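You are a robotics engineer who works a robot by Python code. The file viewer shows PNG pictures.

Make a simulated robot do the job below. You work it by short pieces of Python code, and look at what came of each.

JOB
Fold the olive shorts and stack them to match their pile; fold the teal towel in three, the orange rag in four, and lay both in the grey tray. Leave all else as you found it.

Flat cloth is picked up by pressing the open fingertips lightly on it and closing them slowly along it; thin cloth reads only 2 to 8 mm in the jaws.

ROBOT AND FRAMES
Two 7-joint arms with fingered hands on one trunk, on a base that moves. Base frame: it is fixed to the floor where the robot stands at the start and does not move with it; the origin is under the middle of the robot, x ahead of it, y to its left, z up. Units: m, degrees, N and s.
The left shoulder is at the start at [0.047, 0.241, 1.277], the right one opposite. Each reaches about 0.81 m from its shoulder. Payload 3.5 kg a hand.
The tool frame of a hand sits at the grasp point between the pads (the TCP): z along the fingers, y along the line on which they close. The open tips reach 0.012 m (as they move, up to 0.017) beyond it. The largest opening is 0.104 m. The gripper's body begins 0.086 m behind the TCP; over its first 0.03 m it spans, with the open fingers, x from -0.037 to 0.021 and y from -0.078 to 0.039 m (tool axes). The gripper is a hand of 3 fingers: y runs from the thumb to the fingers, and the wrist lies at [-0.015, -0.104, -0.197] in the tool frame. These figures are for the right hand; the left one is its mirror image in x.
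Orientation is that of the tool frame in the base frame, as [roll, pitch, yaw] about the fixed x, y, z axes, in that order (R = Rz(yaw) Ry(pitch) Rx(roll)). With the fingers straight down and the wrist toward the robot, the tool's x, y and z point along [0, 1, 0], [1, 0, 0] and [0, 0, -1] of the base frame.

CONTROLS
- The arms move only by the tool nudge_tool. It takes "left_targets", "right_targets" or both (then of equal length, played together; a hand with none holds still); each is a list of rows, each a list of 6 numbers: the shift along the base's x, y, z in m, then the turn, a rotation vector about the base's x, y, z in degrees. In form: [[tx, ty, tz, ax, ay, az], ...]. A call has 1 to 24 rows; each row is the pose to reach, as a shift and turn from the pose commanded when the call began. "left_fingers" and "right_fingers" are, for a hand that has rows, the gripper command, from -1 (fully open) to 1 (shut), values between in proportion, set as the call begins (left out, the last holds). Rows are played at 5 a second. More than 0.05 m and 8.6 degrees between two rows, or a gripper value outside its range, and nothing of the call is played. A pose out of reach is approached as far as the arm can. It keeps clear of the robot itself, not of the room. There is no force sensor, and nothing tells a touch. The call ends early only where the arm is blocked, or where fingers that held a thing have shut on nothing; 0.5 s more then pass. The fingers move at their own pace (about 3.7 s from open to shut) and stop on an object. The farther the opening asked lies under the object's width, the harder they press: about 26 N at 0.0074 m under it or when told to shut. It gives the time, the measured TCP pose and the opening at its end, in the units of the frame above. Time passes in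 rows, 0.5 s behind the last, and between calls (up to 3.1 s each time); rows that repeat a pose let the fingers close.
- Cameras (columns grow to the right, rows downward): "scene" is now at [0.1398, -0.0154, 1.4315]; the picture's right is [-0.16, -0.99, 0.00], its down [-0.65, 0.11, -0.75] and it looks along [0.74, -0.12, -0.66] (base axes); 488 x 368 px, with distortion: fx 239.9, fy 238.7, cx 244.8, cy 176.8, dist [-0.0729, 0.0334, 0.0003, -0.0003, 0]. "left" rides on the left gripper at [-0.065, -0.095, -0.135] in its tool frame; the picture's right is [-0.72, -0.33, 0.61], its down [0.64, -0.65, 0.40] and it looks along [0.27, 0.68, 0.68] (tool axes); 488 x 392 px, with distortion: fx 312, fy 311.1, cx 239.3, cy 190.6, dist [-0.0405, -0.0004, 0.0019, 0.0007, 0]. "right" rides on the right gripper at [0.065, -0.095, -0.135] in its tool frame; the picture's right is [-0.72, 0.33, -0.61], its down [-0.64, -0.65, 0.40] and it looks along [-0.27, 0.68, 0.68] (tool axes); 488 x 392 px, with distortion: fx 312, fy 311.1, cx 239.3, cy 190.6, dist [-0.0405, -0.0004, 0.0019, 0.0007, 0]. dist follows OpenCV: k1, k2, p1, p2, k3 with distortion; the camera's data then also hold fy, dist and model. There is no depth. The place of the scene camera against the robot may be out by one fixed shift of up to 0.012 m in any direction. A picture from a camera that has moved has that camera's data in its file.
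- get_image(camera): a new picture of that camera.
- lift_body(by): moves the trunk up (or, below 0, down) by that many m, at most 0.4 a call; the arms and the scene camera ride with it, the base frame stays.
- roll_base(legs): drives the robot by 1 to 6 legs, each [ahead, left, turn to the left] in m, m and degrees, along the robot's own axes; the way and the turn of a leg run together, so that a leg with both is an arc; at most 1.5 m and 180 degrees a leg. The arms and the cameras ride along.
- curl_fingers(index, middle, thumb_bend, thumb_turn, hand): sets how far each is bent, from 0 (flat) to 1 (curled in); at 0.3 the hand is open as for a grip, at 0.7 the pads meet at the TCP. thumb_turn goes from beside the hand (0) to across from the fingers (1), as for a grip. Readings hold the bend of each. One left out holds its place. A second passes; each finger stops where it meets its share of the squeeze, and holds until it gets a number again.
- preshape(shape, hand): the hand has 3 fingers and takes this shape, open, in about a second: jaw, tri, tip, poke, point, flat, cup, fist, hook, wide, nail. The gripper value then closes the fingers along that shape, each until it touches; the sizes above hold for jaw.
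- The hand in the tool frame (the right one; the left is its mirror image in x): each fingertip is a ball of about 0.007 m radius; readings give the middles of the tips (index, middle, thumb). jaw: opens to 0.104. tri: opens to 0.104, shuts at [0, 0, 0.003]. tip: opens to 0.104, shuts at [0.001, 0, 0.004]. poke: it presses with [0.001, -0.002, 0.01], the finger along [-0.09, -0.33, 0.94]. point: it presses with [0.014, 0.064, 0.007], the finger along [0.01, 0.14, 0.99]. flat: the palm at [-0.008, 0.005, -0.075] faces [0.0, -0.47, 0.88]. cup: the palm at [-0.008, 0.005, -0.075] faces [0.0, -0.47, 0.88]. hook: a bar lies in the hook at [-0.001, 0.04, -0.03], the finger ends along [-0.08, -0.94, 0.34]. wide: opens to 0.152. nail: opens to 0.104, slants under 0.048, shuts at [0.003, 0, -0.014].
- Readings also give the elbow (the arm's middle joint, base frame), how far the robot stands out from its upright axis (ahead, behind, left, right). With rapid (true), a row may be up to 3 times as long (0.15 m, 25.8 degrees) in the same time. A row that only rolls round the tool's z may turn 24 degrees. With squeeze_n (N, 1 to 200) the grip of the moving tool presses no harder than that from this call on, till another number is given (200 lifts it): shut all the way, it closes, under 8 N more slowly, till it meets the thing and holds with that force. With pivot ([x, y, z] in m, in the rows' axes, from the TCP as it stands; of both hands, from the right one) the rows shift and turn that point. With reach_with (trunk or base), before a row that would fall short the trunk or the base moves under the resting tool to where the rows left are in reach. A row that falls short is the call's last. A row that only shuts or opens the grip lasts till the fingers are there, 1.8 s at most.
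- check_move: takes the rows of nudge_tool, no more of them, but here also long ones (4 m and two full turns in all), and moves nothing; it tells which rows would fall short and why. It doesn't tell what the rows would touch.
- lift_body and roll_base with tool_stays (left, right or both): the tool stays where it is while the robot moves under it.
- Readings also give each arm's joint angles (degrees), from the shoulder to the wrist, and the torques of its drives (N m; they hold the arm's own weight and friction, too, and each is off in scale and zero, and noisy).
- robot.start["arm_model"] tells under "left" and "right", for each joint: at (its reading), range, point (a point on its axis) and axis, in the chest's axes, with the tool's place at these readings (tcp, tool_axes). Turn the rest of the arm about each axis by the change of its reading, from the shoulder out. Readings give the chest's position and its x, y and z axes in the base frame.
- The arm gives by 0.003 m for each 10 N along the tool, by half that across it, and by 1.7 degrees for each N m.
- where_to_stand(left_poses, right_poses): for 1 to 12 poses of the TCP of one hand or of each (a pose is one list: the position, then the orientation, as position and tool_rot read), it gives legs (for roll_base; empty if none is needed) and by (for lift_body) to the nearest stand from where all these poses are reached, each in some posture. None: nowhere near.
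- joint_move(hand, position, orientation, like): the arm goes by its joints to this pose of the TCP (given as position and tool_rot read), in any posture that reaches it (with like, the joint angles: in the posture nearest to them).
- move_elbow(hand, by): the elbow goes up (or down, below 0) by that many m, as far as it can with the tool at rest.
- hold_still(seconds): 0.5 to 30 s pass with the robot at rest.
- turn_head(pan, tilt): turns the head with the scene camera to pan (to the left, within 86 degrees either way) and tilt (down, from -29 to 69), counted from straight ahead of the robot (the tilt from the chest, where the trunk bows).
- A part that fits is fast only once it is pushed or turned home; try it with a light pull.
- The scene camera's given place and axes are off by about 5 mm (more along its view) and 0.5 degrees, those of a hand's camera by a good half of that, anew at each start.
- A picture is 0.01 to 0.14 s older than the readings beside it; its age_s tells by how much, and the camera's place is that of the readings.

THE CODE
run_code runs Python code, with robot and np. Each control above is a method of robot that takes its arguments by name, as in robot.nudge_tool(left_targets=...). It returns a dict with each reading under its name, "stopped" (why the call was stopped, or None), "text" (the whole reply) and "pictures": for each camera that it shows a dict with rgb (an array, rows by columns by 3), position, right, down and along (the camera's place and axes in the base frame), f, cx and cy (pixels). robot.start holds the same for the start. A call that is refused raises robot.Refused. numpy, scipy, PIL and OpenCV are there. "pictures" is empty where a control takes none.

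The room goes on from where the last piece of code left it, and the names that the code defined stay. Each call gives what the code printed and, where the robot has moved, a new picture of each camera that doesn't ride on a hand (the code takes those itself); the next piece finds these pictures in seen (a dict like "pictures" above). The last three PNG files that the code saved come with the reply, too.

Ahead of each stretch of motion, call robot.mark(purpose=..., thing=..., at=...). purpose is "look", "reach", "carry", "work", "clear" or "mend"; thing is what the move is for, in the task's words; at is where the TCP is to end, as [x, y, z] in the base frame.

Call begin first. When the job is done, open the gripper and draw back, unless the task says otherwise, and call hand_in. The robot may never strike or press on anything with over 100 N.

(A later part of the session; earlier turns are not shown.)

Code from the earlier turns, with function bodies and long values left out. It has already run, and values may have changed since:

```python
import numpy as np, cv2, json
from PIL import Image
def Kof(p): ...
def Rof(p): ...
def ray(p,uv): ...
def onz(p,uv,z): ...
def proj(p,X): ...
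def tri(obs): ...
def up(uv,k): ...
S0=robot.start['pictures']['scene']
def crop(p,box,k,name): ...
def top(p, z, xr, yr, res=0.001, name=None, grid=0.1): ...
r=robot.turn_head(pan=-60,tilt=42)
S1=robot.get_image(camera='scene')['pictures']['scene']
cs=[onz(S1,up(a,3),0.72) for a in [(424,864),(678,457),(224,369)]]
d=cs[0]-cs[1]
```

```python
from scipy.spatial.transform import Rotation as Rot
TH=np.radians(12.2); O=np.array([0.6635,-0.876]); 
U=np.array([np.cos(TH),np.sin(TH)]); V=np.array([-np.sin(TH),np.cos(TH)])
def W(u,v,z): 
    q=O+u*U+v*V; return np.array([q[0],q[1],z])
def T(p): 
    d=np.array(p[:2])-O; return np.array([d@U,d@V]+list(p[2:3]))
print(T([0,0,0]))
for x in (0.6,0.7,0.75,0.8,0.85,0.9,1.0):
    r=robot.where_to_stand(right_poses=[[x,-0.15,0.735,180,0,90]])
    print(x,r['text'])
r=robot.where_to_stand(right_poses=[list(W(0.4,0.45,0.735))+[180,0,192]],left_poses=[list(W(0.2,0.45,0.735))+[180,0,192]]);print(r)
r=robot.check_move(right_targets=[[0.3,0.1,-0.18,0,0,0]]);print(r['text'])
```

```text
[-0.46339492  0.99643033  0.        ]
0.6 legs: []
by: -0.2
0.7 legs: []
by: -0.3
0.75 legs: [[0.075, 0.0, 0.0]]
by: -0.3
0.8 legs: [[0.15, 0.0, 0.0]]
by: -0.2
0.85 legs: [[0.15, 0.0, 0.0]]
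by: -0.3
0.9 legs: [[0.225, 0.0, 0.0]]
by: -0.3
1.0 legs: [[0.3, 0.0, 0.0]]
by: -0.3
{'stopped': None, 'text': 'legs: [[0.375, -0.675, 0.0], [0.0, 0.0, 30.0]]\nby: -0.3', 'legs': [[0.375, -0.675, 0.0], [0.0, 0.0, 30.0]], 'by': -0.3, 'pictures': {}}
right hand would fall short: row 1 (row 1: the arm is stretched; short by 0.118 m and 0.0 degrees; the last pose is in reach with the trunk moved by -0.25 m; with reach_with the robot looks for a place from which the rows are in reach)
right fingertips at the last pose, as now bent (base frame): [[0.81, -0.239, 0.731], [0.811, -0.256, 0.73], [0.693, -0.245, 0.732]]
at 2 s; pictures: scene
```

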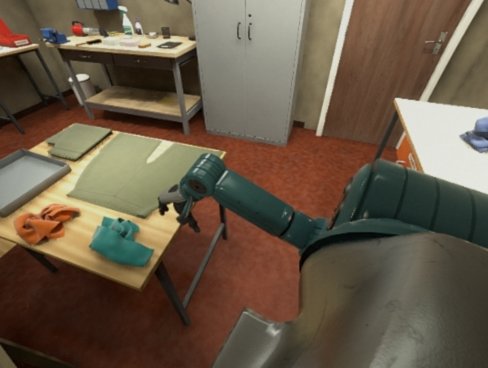

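```python
def short(r,keys=('clock','stopped','left_position','left_tool_rot','left_gripper_width','right_position','right_tool_rot','right_gripper_width')):
    print({k:r.get(k) for k in keys})
robot.mark(purpose='reach',thing='olive shorts: to the long side of the table',at=list(W(0.45,0.1,0.91)))
r=robot.roll_base(legs=[[0.0,-0.30,12.0],[0.02,-0.62,0]])
print(r['text']); LAST=r
print(T(r['robot x, y, heading'][:2]))
S2=robot.get_image(camera='scene')['pictures']['scene']
Image.fromarray(S2['rgb']).resize((1464,1104),Image.LANCZOS).save('s1.png')
R2=robot.get_image(camera='right')['pictures']['right']; L2=robot.get_image(camera='left')['pictures']['left']
Image.fromarray(np.hstack([L2['rgb'],R2['rgb']])).resize((1952,784),Image.LANCZOS).save('h.png')
```

```text
clock: 7.0
left_position: [0.5329, -0.692, 0.9226]
left_tool_rot: [179.9, 0.0, 101.8]
left_gripper_width: 0.1037
left_shape: jaw
left_bend: [0.3, 0.3, 0.3, 0.97]
left_fingertips: [[-0.0062, 0.0578, 0.0029], [0.0108, 0.0592, 0.0036], [0.0001, -0.0593, 0.002]]
left_joint angles: [5.0, 6.7, -26.2, 129.2, -10.2, -93.4, 24.4]
left_joint torques: [5.52, -0.9, 0.8, 4.23, -0.36, 0.59, -0.01]
left_elbow: [0.198, -0.624, 0.977]
right_position: [0.6916, -1.1407, 0.9136]
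right_tool_rot: [180.0, 0.0, 102.0]
right_gripper_width: 0.1036
right_shape: jaw
right_bend: [0.3, 0.3, 0.3, 0.97]
right_fingertips: [[0.0055, 0.0575, 0.003], [-0.0107, 0.0596, 0.0043], [0.0002, -0.059, 0.002]]
right_joint angles: [6.5, 29.6, 3.2, 114.3, 26.4, -78.1, 9.3]
right_joint torques: [5.38, 3.77, 4.24, 5.08, -0.01, 0.4, 0.03]
right_elbow: [0.343, -1.261, 1.017]
trunk travel left (down, up): [-0.373, 0.381]
robot x, y, heading: [0.1755, -0.8973, 12.0]
stands out: [0.53, 0.24, 0.33, 0.46]
chest position: [0.205, -0.8916, 1.2789]
chest axes: [[0.9754, 0.2068, -0.0765], [-0.2074, 0.9783, 0.0003], [0.0749, 0.0156, 0.9971]]
head pan, tilt: [-59.9, 42.1]
[-0.48148017  0.08230754]
at 7 s; pictures: scene, s1.png, h.png
```

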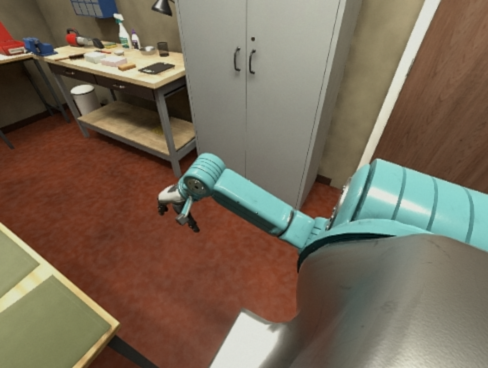

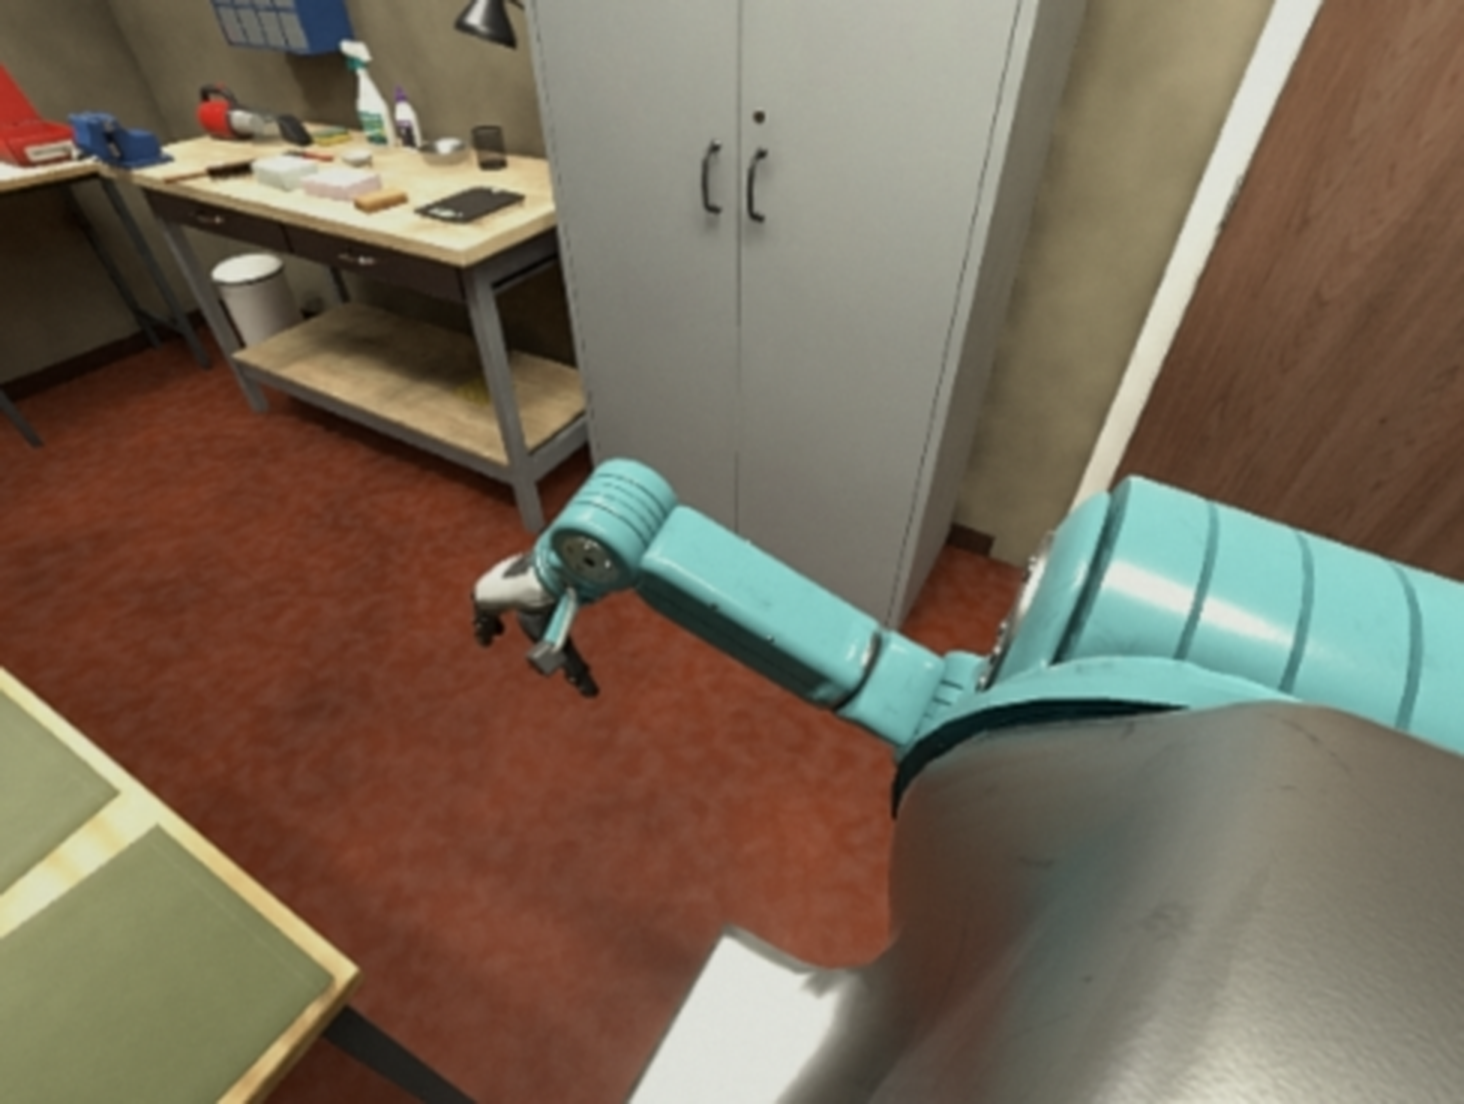

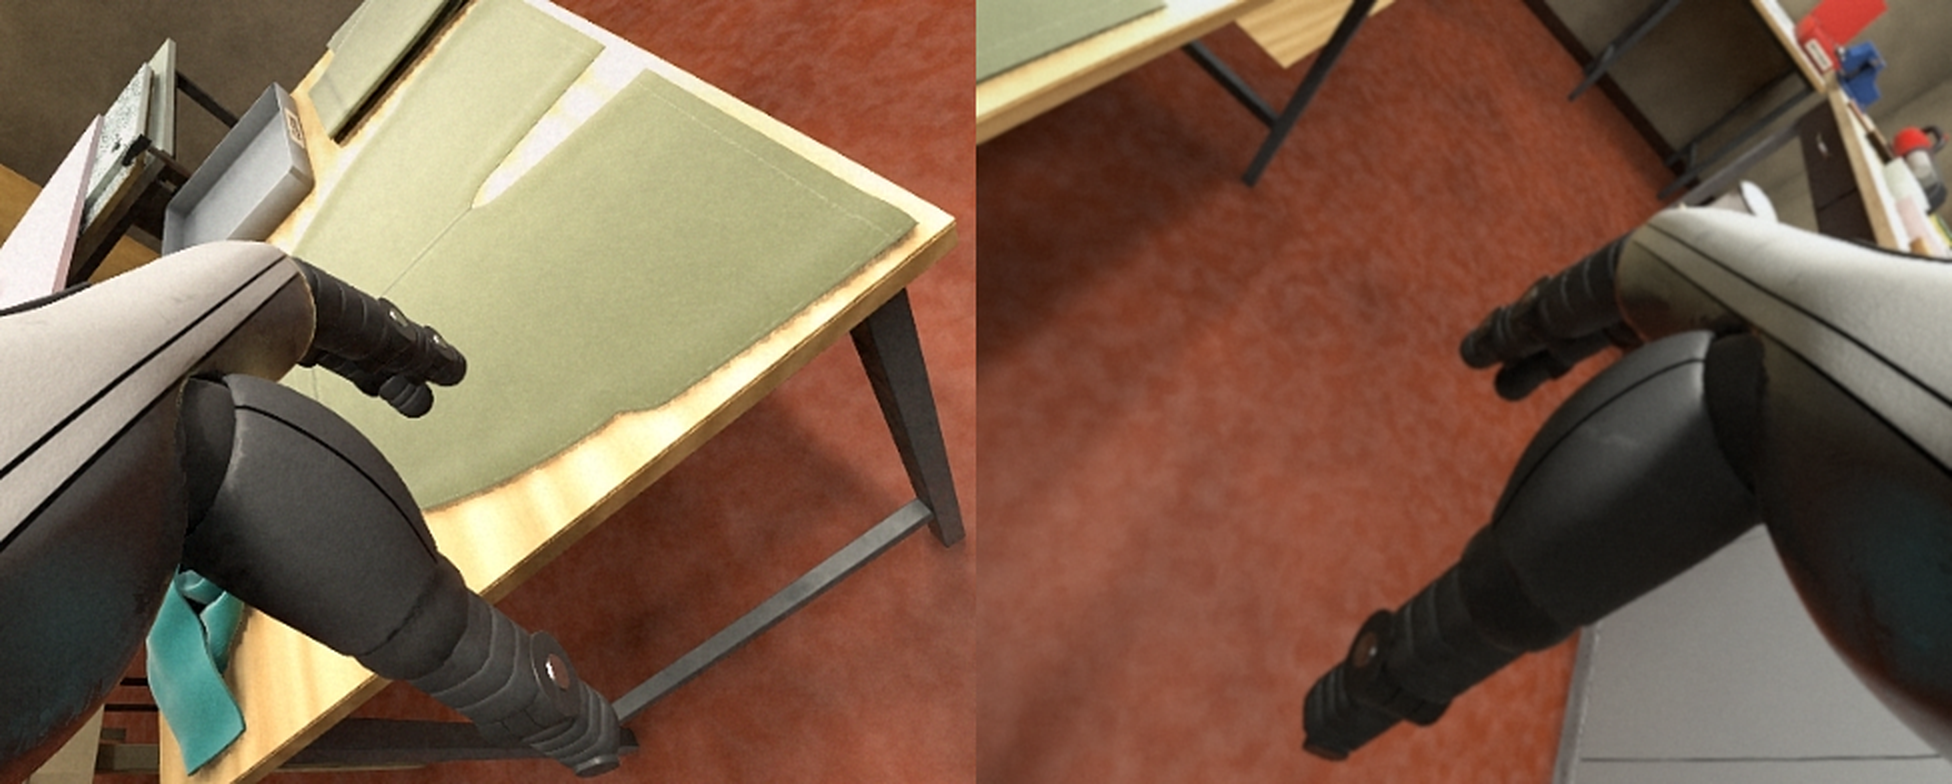

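```python
print(tri([(S1,up((679,457),3)),(S2,up((359,971),3)),(L2,up((954,216),2))]))
print(tri([(S2,up((359,971),3)),(L2,up((954,216),2))]))
print('hem outer',tri([(S2,up((338,980),3)),(L2,up((918,221),2))]))
print('hem inner',tri([(S2,up((159,824),3)),(L2,up((643,68),2))]))
print('hem inner2',tri([(S2,up((121,792),3)),(L2,up((606,45),2))]))
robot.mark(purpose='look',thing='the table with the olive shorts',at=LAST['right_position'])
r=robot.turn_head(pan=0,tilt=55); LAST=r
S3=robot.get_image(camera='scene')['pictures']['scene']
Image.fromarray(S3['rgb']).resize((1464,1104),Image.LANCZOS).save('s1.png')
print({k:v for k,v in S3.items() if k!='rgb'})
```

```text
(array([ 0.66898009, -0.8803119 ,  0.7207917 ]), [0.0059, 0.0018, 0.0071])
(array([ 0.66453694, -0.87935889,  0.73386896]), [0.0035, 0.0035])
hem outer (array([ 0.66742804, -0.86412203,  0.74141499]), [0.0037, 0.0037])
hem inner (array([ 0.93531672, -0.80431726,  0.74073904]), [0.0021, 0.0021])
hem inner2 (array([ 1.00048976, -0.79044283,  0.7421323 ]), [0.0003, 0.0003])
{'position': array([ 0.3017, -0.871 ,  1.4107]), 'right': array([ 0.2068, -0.9784,  0.    ]), 'down': array([-0.8018, -0.1695, -0.573 ]), 'along': array([ 0.5606,  0.1185, -0.8195]), 'f': 239.9, 'cx': 244.8, 'cy': 176.8, 'fy': 238.7, 'dist': array([-0.0729,  0.0334,  0.0003, -0.0003,  0.    ]), 'model': 'radial', 'age_s': 0.015}
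at 9 s; pictures: scene, s1.png
```

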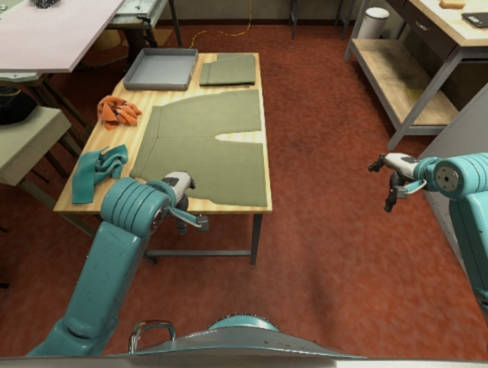

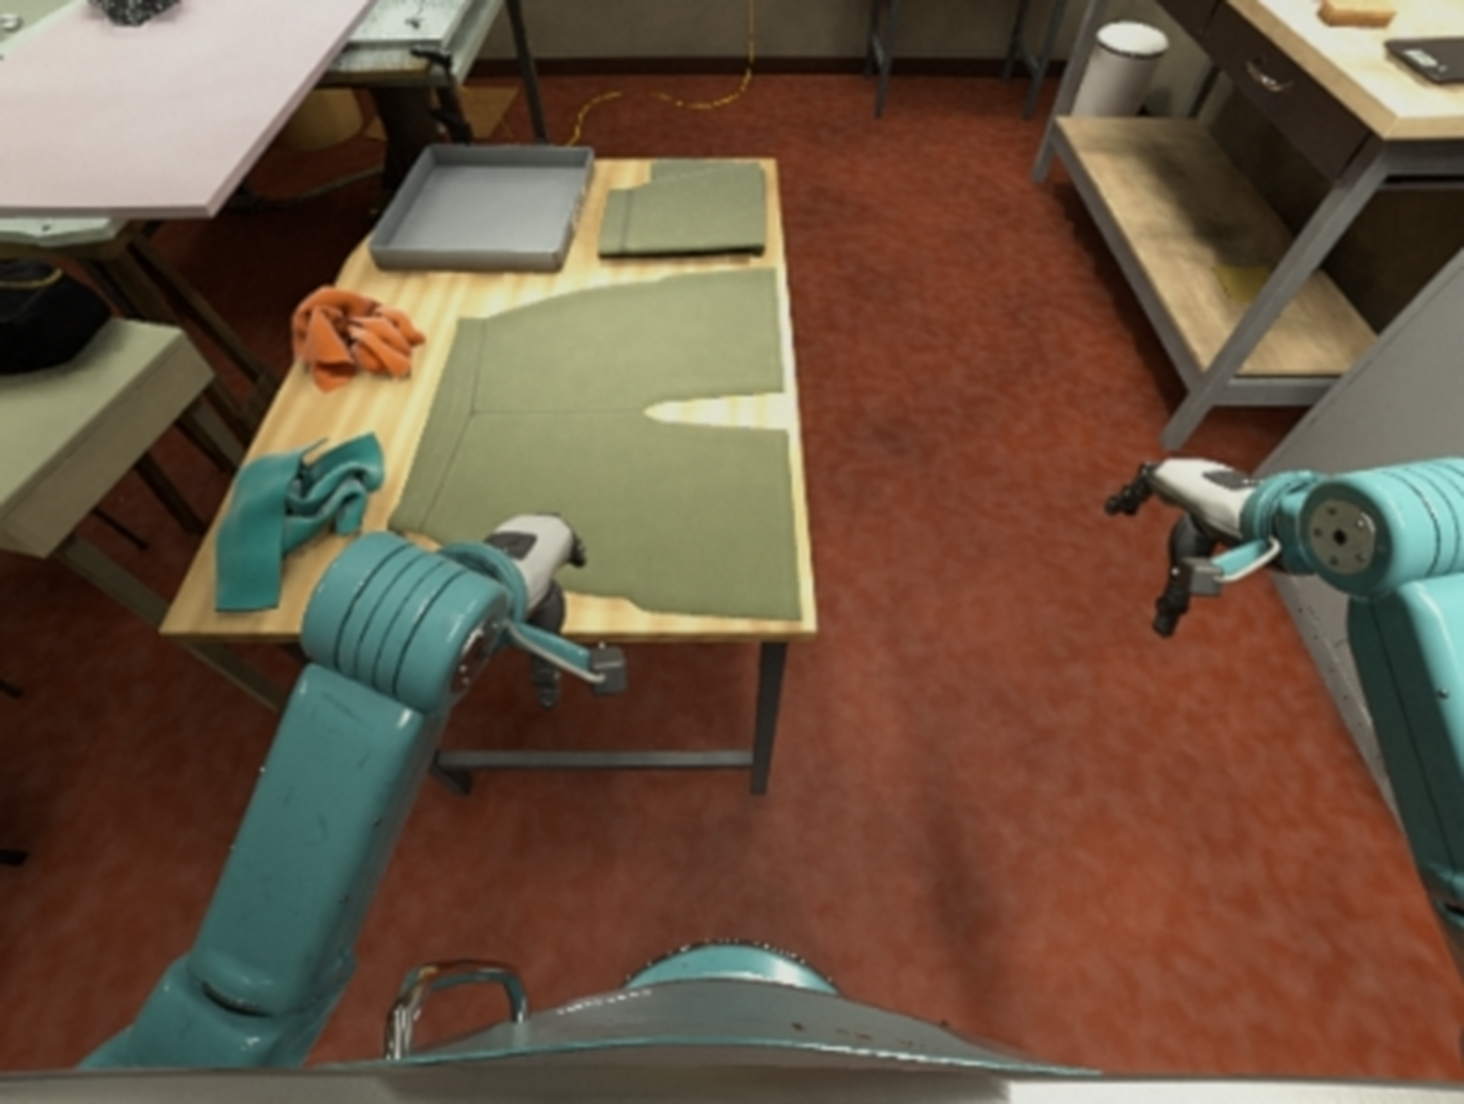

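```python
A=tri([(S0,up((831,789),3)),(S1,up((424,864),3)),(S3,up((162,632),3))]);print(A)
B=tri([(S1,up((679,457),3)),(S2,up((359,971),3)),(S3,up((817,632),3))]);print(B)
C=tri([(S0,(200+612/6-.5,90+82/6-.5)),(S1,up((224,369),3)),(S3,up((776,159),3))]);print(C)
print('crotch',tri([(S0,(200+846/6-.5,90+457/6-.5)),(S1,(886/6-.5,110+320/6-.5)),(S3,up((644,412),3))]))
print('waist',tri([(S0,(200+415/6-.5,90+398/6-.5)),(S1,(402/6-.5,110+514/6-.5)),(S3,up((458,319),3))]))
def topT(p,z,ur=(-0.1,1.1),vr=(-0.1,0.8),res=0.001,name=None,grid=0.1):
    us=np.arange(ur[0],ur[1],res); vs=np.arange(vr[1],vr[0],-res)
    Vv,Uu=np.meshgrid(vs,us,indexing='ij')
    P=np.stack([O[0]+Uu*U[0]+Vv*V[0],O[1]+Uu*U[1]+Vv*V[1],np.full(Uu.shape,z)],-1).reshape(-1,3)
    uv=proj(p,P).reshape(Uu.shape+(2,)).astype(np.float32)
    im=cv2.remap(p['rgb'],uv[...,0],uv[...,1],cv2.INTER_CUBIC)
    if grid:
        ov=im.copy()
        for v in np.arange(np.ceil(vr[0]/grid-1e-6)*grid,vr[1],grid):
            r=int(round((vr[1]-v)/res)); cv2.line(ov,(0,r),(im.shape[1],r),(255,255,255),1)
            for q in (im,ov): cv2.putText(q,'%.2f'%v,(2,r-2),0,0.45,(0,255,255),1)
        for u in np.arange(np.ceil(ur[0]/grid-1e-6)*grid,ur[1],grid):
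            c=int(round((u-ur[0])/res)); cv2.line(ov,(c,0),(c,im.shape[0]),(255,255,255),1)
            for q in (im,ov): cv2.putText(q,'%.2f'%u,(c+2,12),0,0.45,(0,255,255),1)
        im=cv2.addWeighted(im,.75,ov,.25,0)
    if name: Image.fromarray(im).save(name)
    return im
topT(S3,0.73,name='t1.png'); crop(S3,(185,45,275,100),14,'c2.png')
```

```text
(array([ 0.50876411, -0.18078809,  0.71687386]), [0.0032, 0.0018, 0.0032])
(array([ 0.66642104, -0.88122501,  0.71704993]), [0.0015, 0.0039, 0.0029])
(array([ 1.6429557 , -0.66667813,  0.71815074]), [0.003, 0.0038, 0.0011])
crotch (array([ 0.93896928, -0.6122198 ,  0.72043299]), [0.0026, 0.0026, 0.0002])
waist (array([ 1.0643488 , -0.2863473 ,  0.72610692]), [0.0028, 0.0022, 0.0006])
at 9 s; pictures: t1.png, c2.png
```

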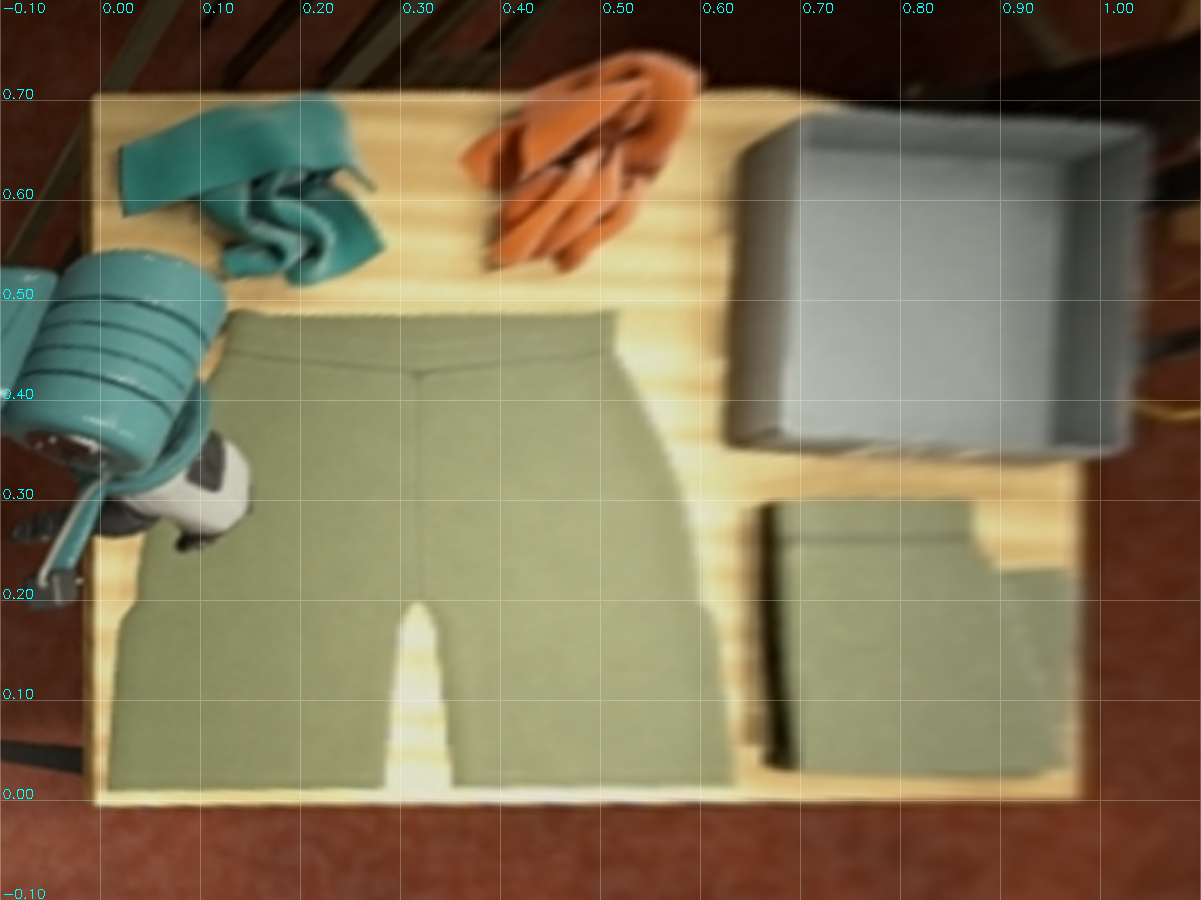

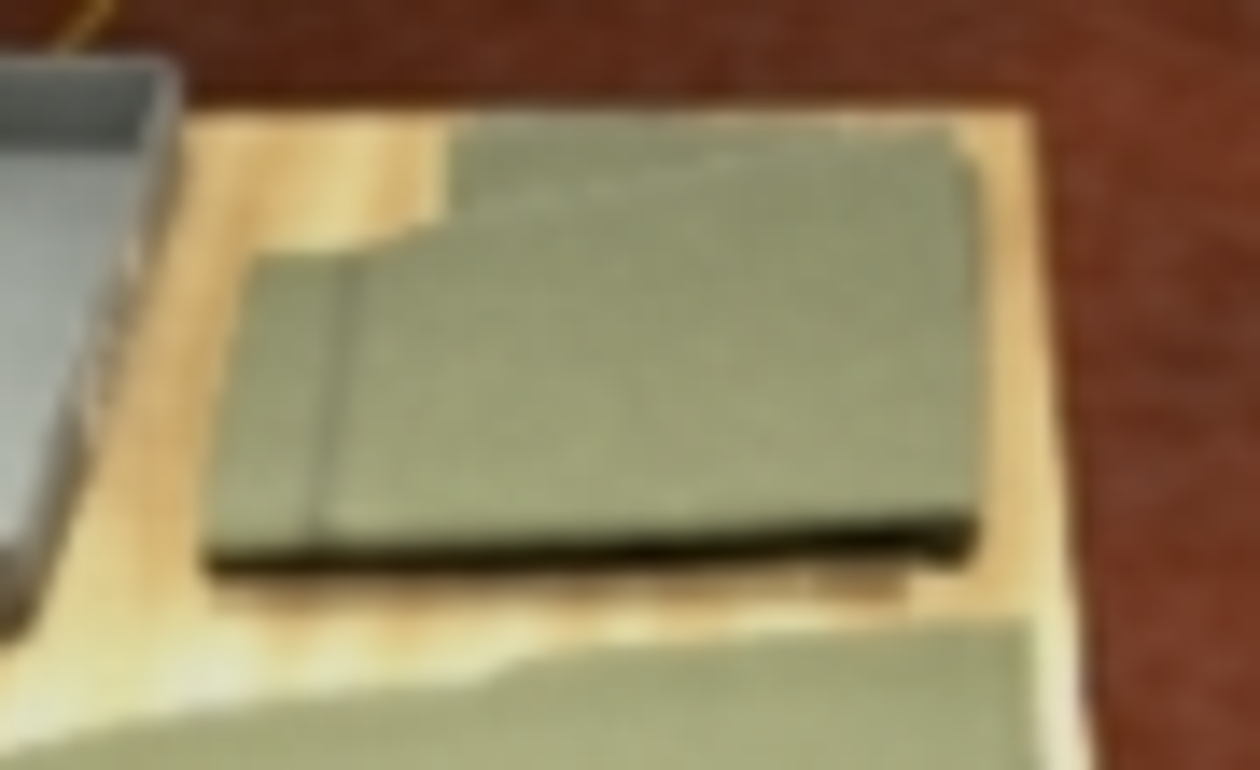

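```python
def Rm(rpy): return Rot.from_euler('xyz',rpy,degrees=True).as_matrix()
x0,y0,h0=LAST['robot x, y, heading']; Rb=Rot.from_euler('z',h0,degrees=True).as_matrix()
def Bw(a,l,z): return np.array([x0,y0,0])+Rb@np.array([a,l,z])
for a,l,tilt in [(0.78,-0.24,0),(0.82,-0.24,0),(0.86,-0.24,0),(0.9,-0.24,0),(0.86,-0.24,20),(0.95,-0.24,30),(0.3,-0.24,0),(0.3,0.0,0),(0.3,0.1,0),(0.3,0.2,0)]:
    d=Bw(a,l,0.73)-np.array(LAST['right_position']); rv=Rb@np.array([0,-tilt,0])
    print(a,l,tilt,robot.check_move(right_targets=[list(d)+list(rv)])['text'].split('\n')[0])
```

```text
0.78 -0.24 0 right hand would fall short: row 1 (row 1: the arm is stretched; short by 0.142 m and 0.0 degrees; the last pose is in reach with the trunk moved by -0.3 m; with reach_with the robot looks for a place from which the rows are in reach)
0.82 -0.24 0 right hand would fall short: row 1 (row 1: the arm is stretched; short by 0.178 m and 0.0 degrees; the last pose is in reach with the trunk moved by -0.35 m; with reach_with the robot looks for a place from which the rows are in reach)
0.86 -0.24 0 right hand would fall short: row 1 (row 1: the arm is stretched; short by 0.215 m and 0.0 degrees; the last pose is in reach with the trunk moved by -0.35 m; with reach_with the robot looks for a place from which the rows are in reach)
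0.9 -0.24 0 right hand would fall short: row 1 (row 1: the arm is stretched; short by 0.251 m and 0.0 degrees; no clear posture reaches the last pose from here; it does with the base 0.1 m ahead and 0.0 to the left and the trunk moved by -0.3; with reach_with the robot looks for a place from which the rows are in reach)
0.86 -0.24 20 right hand would fall short: row 1 (row 1: the arm is stretched; short by 0.192 m and 8.0 degrees; the last pose is in reach with the trunk moved by -0.35 m; with reach_with the robot looks for a place from which the rows are in reach)
0.95 -0.24 30 right hand would fall short: row 1 (row 1: the arm is stretched; short by 0.27 m and 15.0 degrees; no clear posture reaches the last pose from here; it does with the base 0.1 m ahead and 0.0 to the left and the trunk moved by -0.3; with reach_with the robot looks for a place from which the rows are in reach)
0.3 -0.24 0 every row is in reach
0.3 0.0 0 every row is in reach
0.3 0.1 0 every row is in reach
0.3 0.2 0 right hand would fall short: row 1 (row 1: the arm would meet the robot's body; short by 0.075 m and 0.0 degrees; no clear posture reaches the last pose from here; it does with the base 0.0 m ahead and 0.1 to the left; it does with the tool turned by [16.0, 25.0, 0.0] degrees about the base axes; with reach_with the robot looks for a place from which the rows are in reach)
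at 9 s; pictures: scene
```

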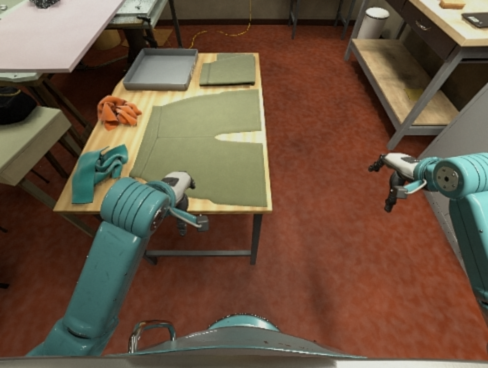

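```python
from scipy.optimize import least_squares
AM=robot.start['arm_model']
def fk(hand,q):
    m=AM[hand]; R=np.eye(3); t=np.zeros(3); pts=[]
    for i in range(7):
        p=np.array(m['point'][i]); a=np.array(m['axis'][i]); a=a/np.linalg.norm(a)
        pts.append(R@p+t)
        Ri=Rot.from_rotvec(a*np.radians(q[i]-m['at'][i])).as_matrix()
        t=R@(p-Ri@p)+t; R=R@Ri
    return R@np.array(m['tcp'])+t, R@np.array(m['tool_axes']).T, np.array(pts)
def chest(r): return np.array(r['chest position']),np.array(r['chest axes']).T
def ik(hand,P,Rt,ch,q0=None,wreg=0.002):
    c,Rc=ch; Pl=Rc.T@(P-c); Rl=Rc.T@Rt
    rg=np.array(AM[hand]['range']); 
    if q0 is None: q0=np.array([20,35,-10,100,10,-60,10.])
    q0=np.clip(q0,rg[:,0]+2.1,rg[:,1]-2.1)
    def f(q):
        p,R,_=fk(hand,q); return np.r_[(p-Pl)*10,Rot.from_matrix(R@Rl.T).as_rotvec()*2,np.radians(q-q0)*wreg]
    s=least_squares(f,q0,bounds=(rg[:,0]+2,rg[:,1]-2))
    p,R,pts=fk(hand,s.x)
    return s.x.round(0),round(float(np.linalg.norm(p-Pl)),4),(pts@Rc.T+c)
def Rtool(yaw,tilt=0,roll=0,head=0):
    # yaw: direction of tool y, left of heading; tilt: fingers lean toward +y(tool); roll: about tool y
    R0=np.array([[0,1,0],[1,0,0],[0,0,-1.]]).T
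    return Rot.from_euler('z',head+yaw,degrees=True).as_matrix()@Rot.from_euler('y',-tilt,degrees=True).as_matrix()@Rot.from_euler('x',roll,degrees=True).as_matrix()@R0
p,R,_=fk('right',LAST['right_joint angles']); c,Rc=chest(LAST); print(Rc@p+c,LAST['right_position'])
def chest_guess(dz,sx,pitch): return np.array([sx-0.02,0,1.279+dz]),Rot.from_euler('y',pitch,degrees=True).as_matrix()
ch=chest_guess(-0.22,0.06,6)
for vb in (-0.22,-0.26):
  print('vb',vb)
  for ub,pts in [(0.25,[('right',0.15,0.455,0.735,30),('left',0.04,0.05,0.735,-45),('right',0.32,0.455,0.9,30),('left',0.32,0.05,1.0,-60)]),(0.56,[('right',0.32,0.455,0.9,30),('left',0.32,0.05,1.0,-60),('right',0.50,0.455,0.745,30),('left',0.61,0.05,0.745,-70)])]:
    for h,u,v,z,yaw in pts:
        q,e,pp=ik(h,np.array([v-vb,ub-u,z]),Rtool(yaw),ch); print(ub,h,u,v,q,e,'elbow',pp[3].round(2),'wrist',pp[5].round(2))
```

```text
[ 0.6918462  -1.14096279  0.91376897] [0.6915, -1.1408, 0.9137]
vb -0.22
0.25 right 0.15 0.455 [ 82. -21. -90.  12.  77. -37.   7.] 0.0174 elbow [ 0.32 -0.11  0.99] wrist [0.56 0.02 0.93]
0.25 left 0.04 0.05 [ 111.   81. -145.  142.   41.  -28.   33.] 0.0234 elbow [0.13 0.54 1.05] wrist [0.24 0.32 0.92]
0.25 right 0.32 0.455 [ 76.  -3. -19.  53.  25. -84.  -9.] 0.0 elbow [ 0.35 -0.21  0.98] wrist [ 0.59 -0.14  1.1 ]
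0.25 left 0.32 0.05 [  84.   -4.  -49.  128.   69. -113.   53.] 0.0 elbow [0.36 0.2  1.01] wrist [0.23 0.03 1.2 ]
0.56 right 0.32 0.455 [ 97. -21. -90.  32.  71. -43.  32.] 0.0582 elbow [ 0.33 -0.11  1.06] wrist [0.52 0.1  1.07]
0.56 left 0.32 0.05 [  55.   50.    9.  142.  114. -113.   19.] 0.0013 elbow [0.22 0.48 0.95] wrist [0.23 0.34 1.2 ]
0.56 right 0.5 0.455 [ 79. -20. -44.  11.  39. -45.  -3.] 0.0058 elbow [ 0.33 -0.12  1.  ] wrist [ 0.58 -0.01  0.94]
0.56 left 0.61 0.05 [ 23.   8. -55. 132.  25. -95.   1.] 0.0 elbow [0.17 0.26 0.77] wrist [0.25 0.05 0.94]
vb -0.26
0.25 right 0.15 0.455 [ 82. -20. -92.  11.  79. -32.   6.] 0.0402 elbow [ 0.33 -0.11  0.99] wrist [0.57 0.01 0.92]
0.25 left 0.04 0.05 [ 106.   76. -137.  142.   36.  -34.   42.] 0.0071 elbow [0.15 0.53 1.05] wrist [0.26 0.3  0.93]
0.25 right 0.32 0.455 [ 94. -10.  -8.  12.  20. -65. -20.] 0.0001 elbow [ 0.36 -0.19  1.08] wrist [ 0.63 -0.14  1.1 ]
0.25 left 0.32 0.05 [  80.   -4.  -46.  122.   65. -113.   43.] 0.0 elbow [0.35 0.2  0.99] wrist [0.27 0.03 1.2 ]
0.56 right 0.32 0.455 [ 96. -21. -90.  28.  71. -38.  29.] 0.0772 elbow [ 0.33 -0.11  1.06] wrist [0.54 0.08 1.06]
0.56 left 0.32 0.05 [  56.   57.   -2.  136.  108. -104.   10.] 0.0 elbow [0.2  0.49 0.97] wrist [0.27 0.34 1.2 ]
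0.56 right 0.5 0.455 [ 83. -17. -89.  11.  82. -36.  -0.] 0.0278 elbow [ 0.33 -0.13  0.99] wrist [ 0.59 -0.02  0.94]
0.56 left 0.61 0.05 [ 28.   8. -51. 126.  30. -93.  -2.] 0.0 elbow [0.19 0.26 0.78] wrist [0.29 0.05 0.94]
at 9 s; pictures: none, as the robot has not moved
```

```python
import re,time
t0=time.time()
for a in np.arange(0.62,0.90,0.015):
    d=Bw(a,-0.225,0.73)-np.array(LAST['right_position'])
    t=robot.check_move(right_targets=[list(d)+[0,0,0]])['text'].split('\n')[0]
    m=re.search(r'in reach with the trunk moved by (-?[\d.]+\d)',t); print(round(a,3),m.group(1) if m else t[:150])
print(time.time()-t0)
for n,uv,z in [('leg',(759,793),0),('leg2',(462,793),0),('bar',(600,757),0.12),('bar',(600,757),0.2),('base',(735,942),0.2),('base',(735,942),0.35),('base',(628,985),0.25),('base',(840,993),0.25)]:
    print(n,T(onz(S3,up(uv,3),z)).round(3))
print(tri([(S3,up((752,760),3)),(L2,up((925,512),2))]))
```

```text
0.62 every row is in reach
0.635 -0.1
0.65 -0.1
0.665 -0.15
0.68 -0.15
0.695 -0.15
0.71 -0.2
0.725 -0.2
0.74 -0.25
0.755 -0.25
0.77 -0.25
0.785 -0.3
0.8 -0.3
0.815 -0.35
0.83 -0.3
0.845 -0.35
0.86 -0.35
0.875 right hand would fall short: row 1 (row 1: the arm is stretched; short by 0.229 m and 0.0 degrees; no clear posture reaches the last pose from here; i
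0.89 right hand would fall short: row 1 (row 1: the arm is stretched; short by 0.243 m and 0.0 degrees; no clear posture reaches the last pose from here; i
2.7184665203094482
leg [0.018 0.034 0.   ]
leg2 [0.016 0.608 0.   ]
bar [0.051 0.324 0.12 ]
bar [0.026 0.309 0.2  ]
base [-0.255  0.081  0.2  ]
base [-0.267  0.081  0.35 ]
base [-0.312  0.23   0.25 ]
base [-0.324 -0.063  0.25 ]
(array([ 0.71730378, -0.8174147 ,  0.06892874]), [0.0044, 0.0044])
at 9 s; pictures: scene
```

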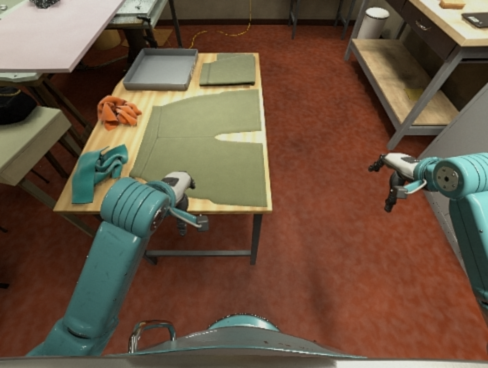

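```python
def rel(hand,P,Rt,r=None):
    r=r or LAST
    d=np.array(P)-np.array(r[hand+'_position']); rv=Rot.from_matrix(Rt@Rm(r[hand+'_tool_rot']).T).as_rotvec(degrees=True)
    return [float(x) for x in np.r_[d,rv]]
def emu(hand,ub,vb,psi,u,v,z,yawT,tilt=0,roll=0):
    # psi, yawT counted from +u
    c,s=np.cos(np.radians(psi)),np.sin(np.radians(psi)); du,dv=u-ub,v-vb
    a=c*du+s*dv; l=-s*du+c*dv
    q,e,pp=ik(hand,np.array([a,l,z]),Rtool(yawT-psi,tilt,roll),chest_guess(-0.2,0.06,6))
    row=rel(hand,Bw(a-0.013,l,z+0.2),Rtool(yawT-psi,tilt,roll,head=h0))
    t=robot.check_move(**{hand+'_targets':[row]})['text'].split('\n')[0]
    print(hand,'a %.2f l %.2f z %.2f'%(a,l,z),q,e,'elb',pp[3].round(2),t[:130])
for psi,(u0,v0),(u1,v1) in [(40,(-0.14,-0.19),(0.2,-0.24)),(45,(-0.11,-0.22),(0.22,-0.22)),(55,(-0.08,-0.23),(0.28,-0.2))]:
    print(psi)
    emu('right',u0,v0,psi,0.05,0.05,0.73,45)
    emu('left',u0,v0,psi,0.16,0.455,0.73,20)
    emu('right',u0,v0,psi,0.2,0.05,0.94,45)
    emu('left',u0,v0,psi,0.22,0.455,0.85,20)
    emu('right',u1,v1,psi,0.5,0.05,0.9,45)
    emu('left',u1,v1,psi,0.44,0.455,0.84,20)
    emu('right',u1,v1,psi,0.61,0.05,0.74,45,-20)
    emu('left',u1,v1,psi,0.5,0.455,0.74,20)
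```

```text
40
right a 0.30 l 0.06 z 0.73 [  2. -11. -59. 119. -38. -98.  37.] 0.0 elb [ 0.05 -0.16  0.79] right hand would fall short: row 1 (row 1: the arm would meet the robot's body; short by 0.098 m and 2.0 degrees; the last pose is
left a 0.64 l 0.30 z 0.73 [ 49.  21. -12.  63.  37. -68. -20.] 0.0 elb [0.27 0.34 0.89] every row is in reach
right a 0.41 l -0.03 z 0.94 [  85.   19.  -67.  126.   53. -113.   84.] 0.0 elb [ 0.35 -0.32  1.03] every row is in reach
left a 0.69 l 0.26 z 0.85 [ 67.  15. -13.  54.  31. -78. -17.] 0.0 elb [0.33 0.31 0.96] every row is in reach
right a 0.42 l 0.03 z 0.90 [  79.    8.  -71.  117.   41. -113.   84.] 0.0 elb [ 0.35 -0.25  1.  ] every row is in reach
left a 0.63 l 0.38 z 0.84 [ 57.  30.  -7.  67.  43. -83. -23.] 0.0 elb [0.28 0.39 0.93] every row is in reach
right a 0.50 l -0.04 z 0.74 [  41.   -6.  -28.   86.    5. -104.   25.] 0.0 elb [ 0.25 -0.19  0.85] every row is in reach
left a 0.68 l 0.34 z 0.74 [ 60.  19.  -8.  42.  36. -64. -33.] 0.0 elb [0.31 0.34 0.93] every row is in reach
45
right a 0.30 l 0.08 z 0.73 [  3. -15. -60. 114. -42. -99.  42.] 0.0 elb [ 0.06 -0.14  0.79] right hand would fall short: row 1 (row 1: the arm would meet the robot's body; short by 0.101 m and 0.0 degrees; the last pose is
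left a 0.67 l 0.29 z 0.73 [ 56.  17. -11.  49.  37. -66. -30.] 0.0 elb [0.3  0.32 0.91] every row is in reach
right a 0.41 l -0.03 z 0.94 [  90.   18.  -72.  125.   56. -113.   93.] 0.0 elb [ 0.35 -0.31  1.06] every row is in reach
left a 0.71 l 0.24 z 0.85 [ 75.  10. -11.  38.  30. -73. -26.] 0.0 elb [0.35 0.29 1.  ] every row is in reach
right a 0.39 l -0.01 z 0.90 [  87.   14.  -78.  126.   51. -113.   99.] 0.0 elb [ 0.36 -0.29  1.04] every row is in reach
left a 0.63 l 0.32 z 0.84 [ 56.  26. -10.  71.  43. -85. -21.] 0.0 elb [0.29 0.37 0.92] every row is in reach
right a 0.47 l -0.08 z 0.74 [  35.   -0.  -27.  100.    5. -110.   28.] 0.0 elb [ 0.23 -0.23  0.82] every row is in reach
left a 0.68 l 0.28 z 0.74 [ 58.  15. -11.  48.  36. -66. -30.] 0.0 elb [0.31 0.32 0.92] every row is in reach
55
right a 0.30 l 0.05 z 0.73 [   1.  -15.  -59.  115.  -47. -103.   48.] 0.0 elb [ 0.05 -0.14  0.79] right hand would fall short: row 1 (row 1: the arm would meet the robot's body; short by 0.094 m and 2.0 degrees; the last pose is
left a 0.70 l 0.20 z 0.73 [ 73.   3.  -4.  16.  31. -56. -47.] 0.0 elb [0.35 0.26 0.99] every row is in reach
right a 0.39 l -0.07 z 0.94 [  99.   24.  -79.  132.   65. -113.  109.] 0.0 elb [ 0.35 -0.34  1.1 ] every row is in reach
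left a 0.73 l 0.15 z 0.85 [ 88.  -0. -20.  11.  40. -59. -36.] 0.0073 elb [0.36 0.23 1.06] left hand would fall short: row 1 (row 1: the arm is stretched; short by 0.011 m and 1.0 degrees; the last pose is in reach with t
right a 0.33 l -0.04 z 0.90 [ 101.   13.  -89.  137.   67. -113.  129.] 0.0 elb [ 0.36 -0.28  1.11] every row is in reach
left a 0.63 l 0.24 z 0.84 [ 57.  20. -14.  74.  44. -87. -23.] 0.0 elb [0.3  0.34 0.92] every row is in reach
right a 0.39 l -0.13 z 0.74 [  36.   24.  -44.  120.   26. -113.   62.] 0.0 elb [ 0.22 -0.34  0.84] every row is in reach
left a 0.66 l 0.20 z 0.74 [ 57.  10. -15.  53.  37. -69. -31.] 0.0 elb [0.31 0.29 0.91] every row is in reach
at 9 s; pictures: scene
```

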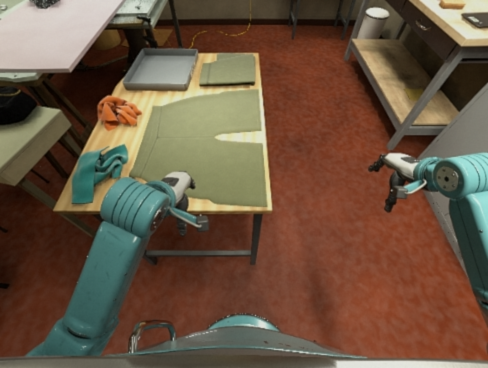

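```python
def basepose(r=None):
    r=r or LAST; x,y,h=r['robot x, y, heading']; t=T([x,y]); return t[0],t[1],h-np.degrees(TH)
def leg_to(u,v,psi,frm=None):
    ub,vb,p0=frm or basepose(); dth=np.radians(psi-p0); m=np.radians(p0)+dth/2
    k=1 if abs(dth)<1e-6 else (dth/2)/np.sin(dth/2)
    du,dv=u-ub,v-vb
    return [float(k*(np.cos(m)*du+np.sin(m)*dv)),float(k*(-np.sin(m)*du+np.cos(m)*dv)),float(psi-p0)]
def pics(save=True):
    global S,L,R_
    S=robot.get_image(camera='scene')['pictures']['scene'];L=robot.get_image(camera='left')['pictures']['left'];R_=robot.get_image(camera='right')['pictures']['right']
    if save: Image.fromarray(np.hstack([L['rgb'],R_['rgb']])).resize((1952,784),Image.LANCZOS).save('h.png')
    return S,L,R_
def bigS(p=None): Image.fromarray((p or S)['rgb']).resize((1464,1104),Image.LANCZOS).save('s1.png')
lg=leg_to(-0.255,0.2,8);print(lg)
robot.mark(purpose='reach',thing='olive shorts',at=list(W(0.16,0.455,0.92)))
LAST=robot.roll_base(legs=[lg]); short(LAST); print(basepose())
S4,L4,R4=pics(); bigS(); topT(S4,0.72,name='t1.png');
```

```text
[0.23424365166822841, 0.10239139598624326, 8.2]
{'clock': 10.8, 'stopped': None, 'left_position': [0.6962, -0.4816, 0.9223], 'left_tool_rot': [179.9, 0.0, 109.9], 'left_gripper_width': 0.1037, 'right_position': [0.9165, -0.9036, 0.9136], 'right_tool_rot': [-179.9, 0.1, 110.1], 'right_gripper_width': 0.1037}
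(np.float64(-0.25477918726310683), np.float64(0.20241246438288024), np.float64(7.800000000000001))
at 11 s; pictures: scene, h.png, s1.png, t1.png
```

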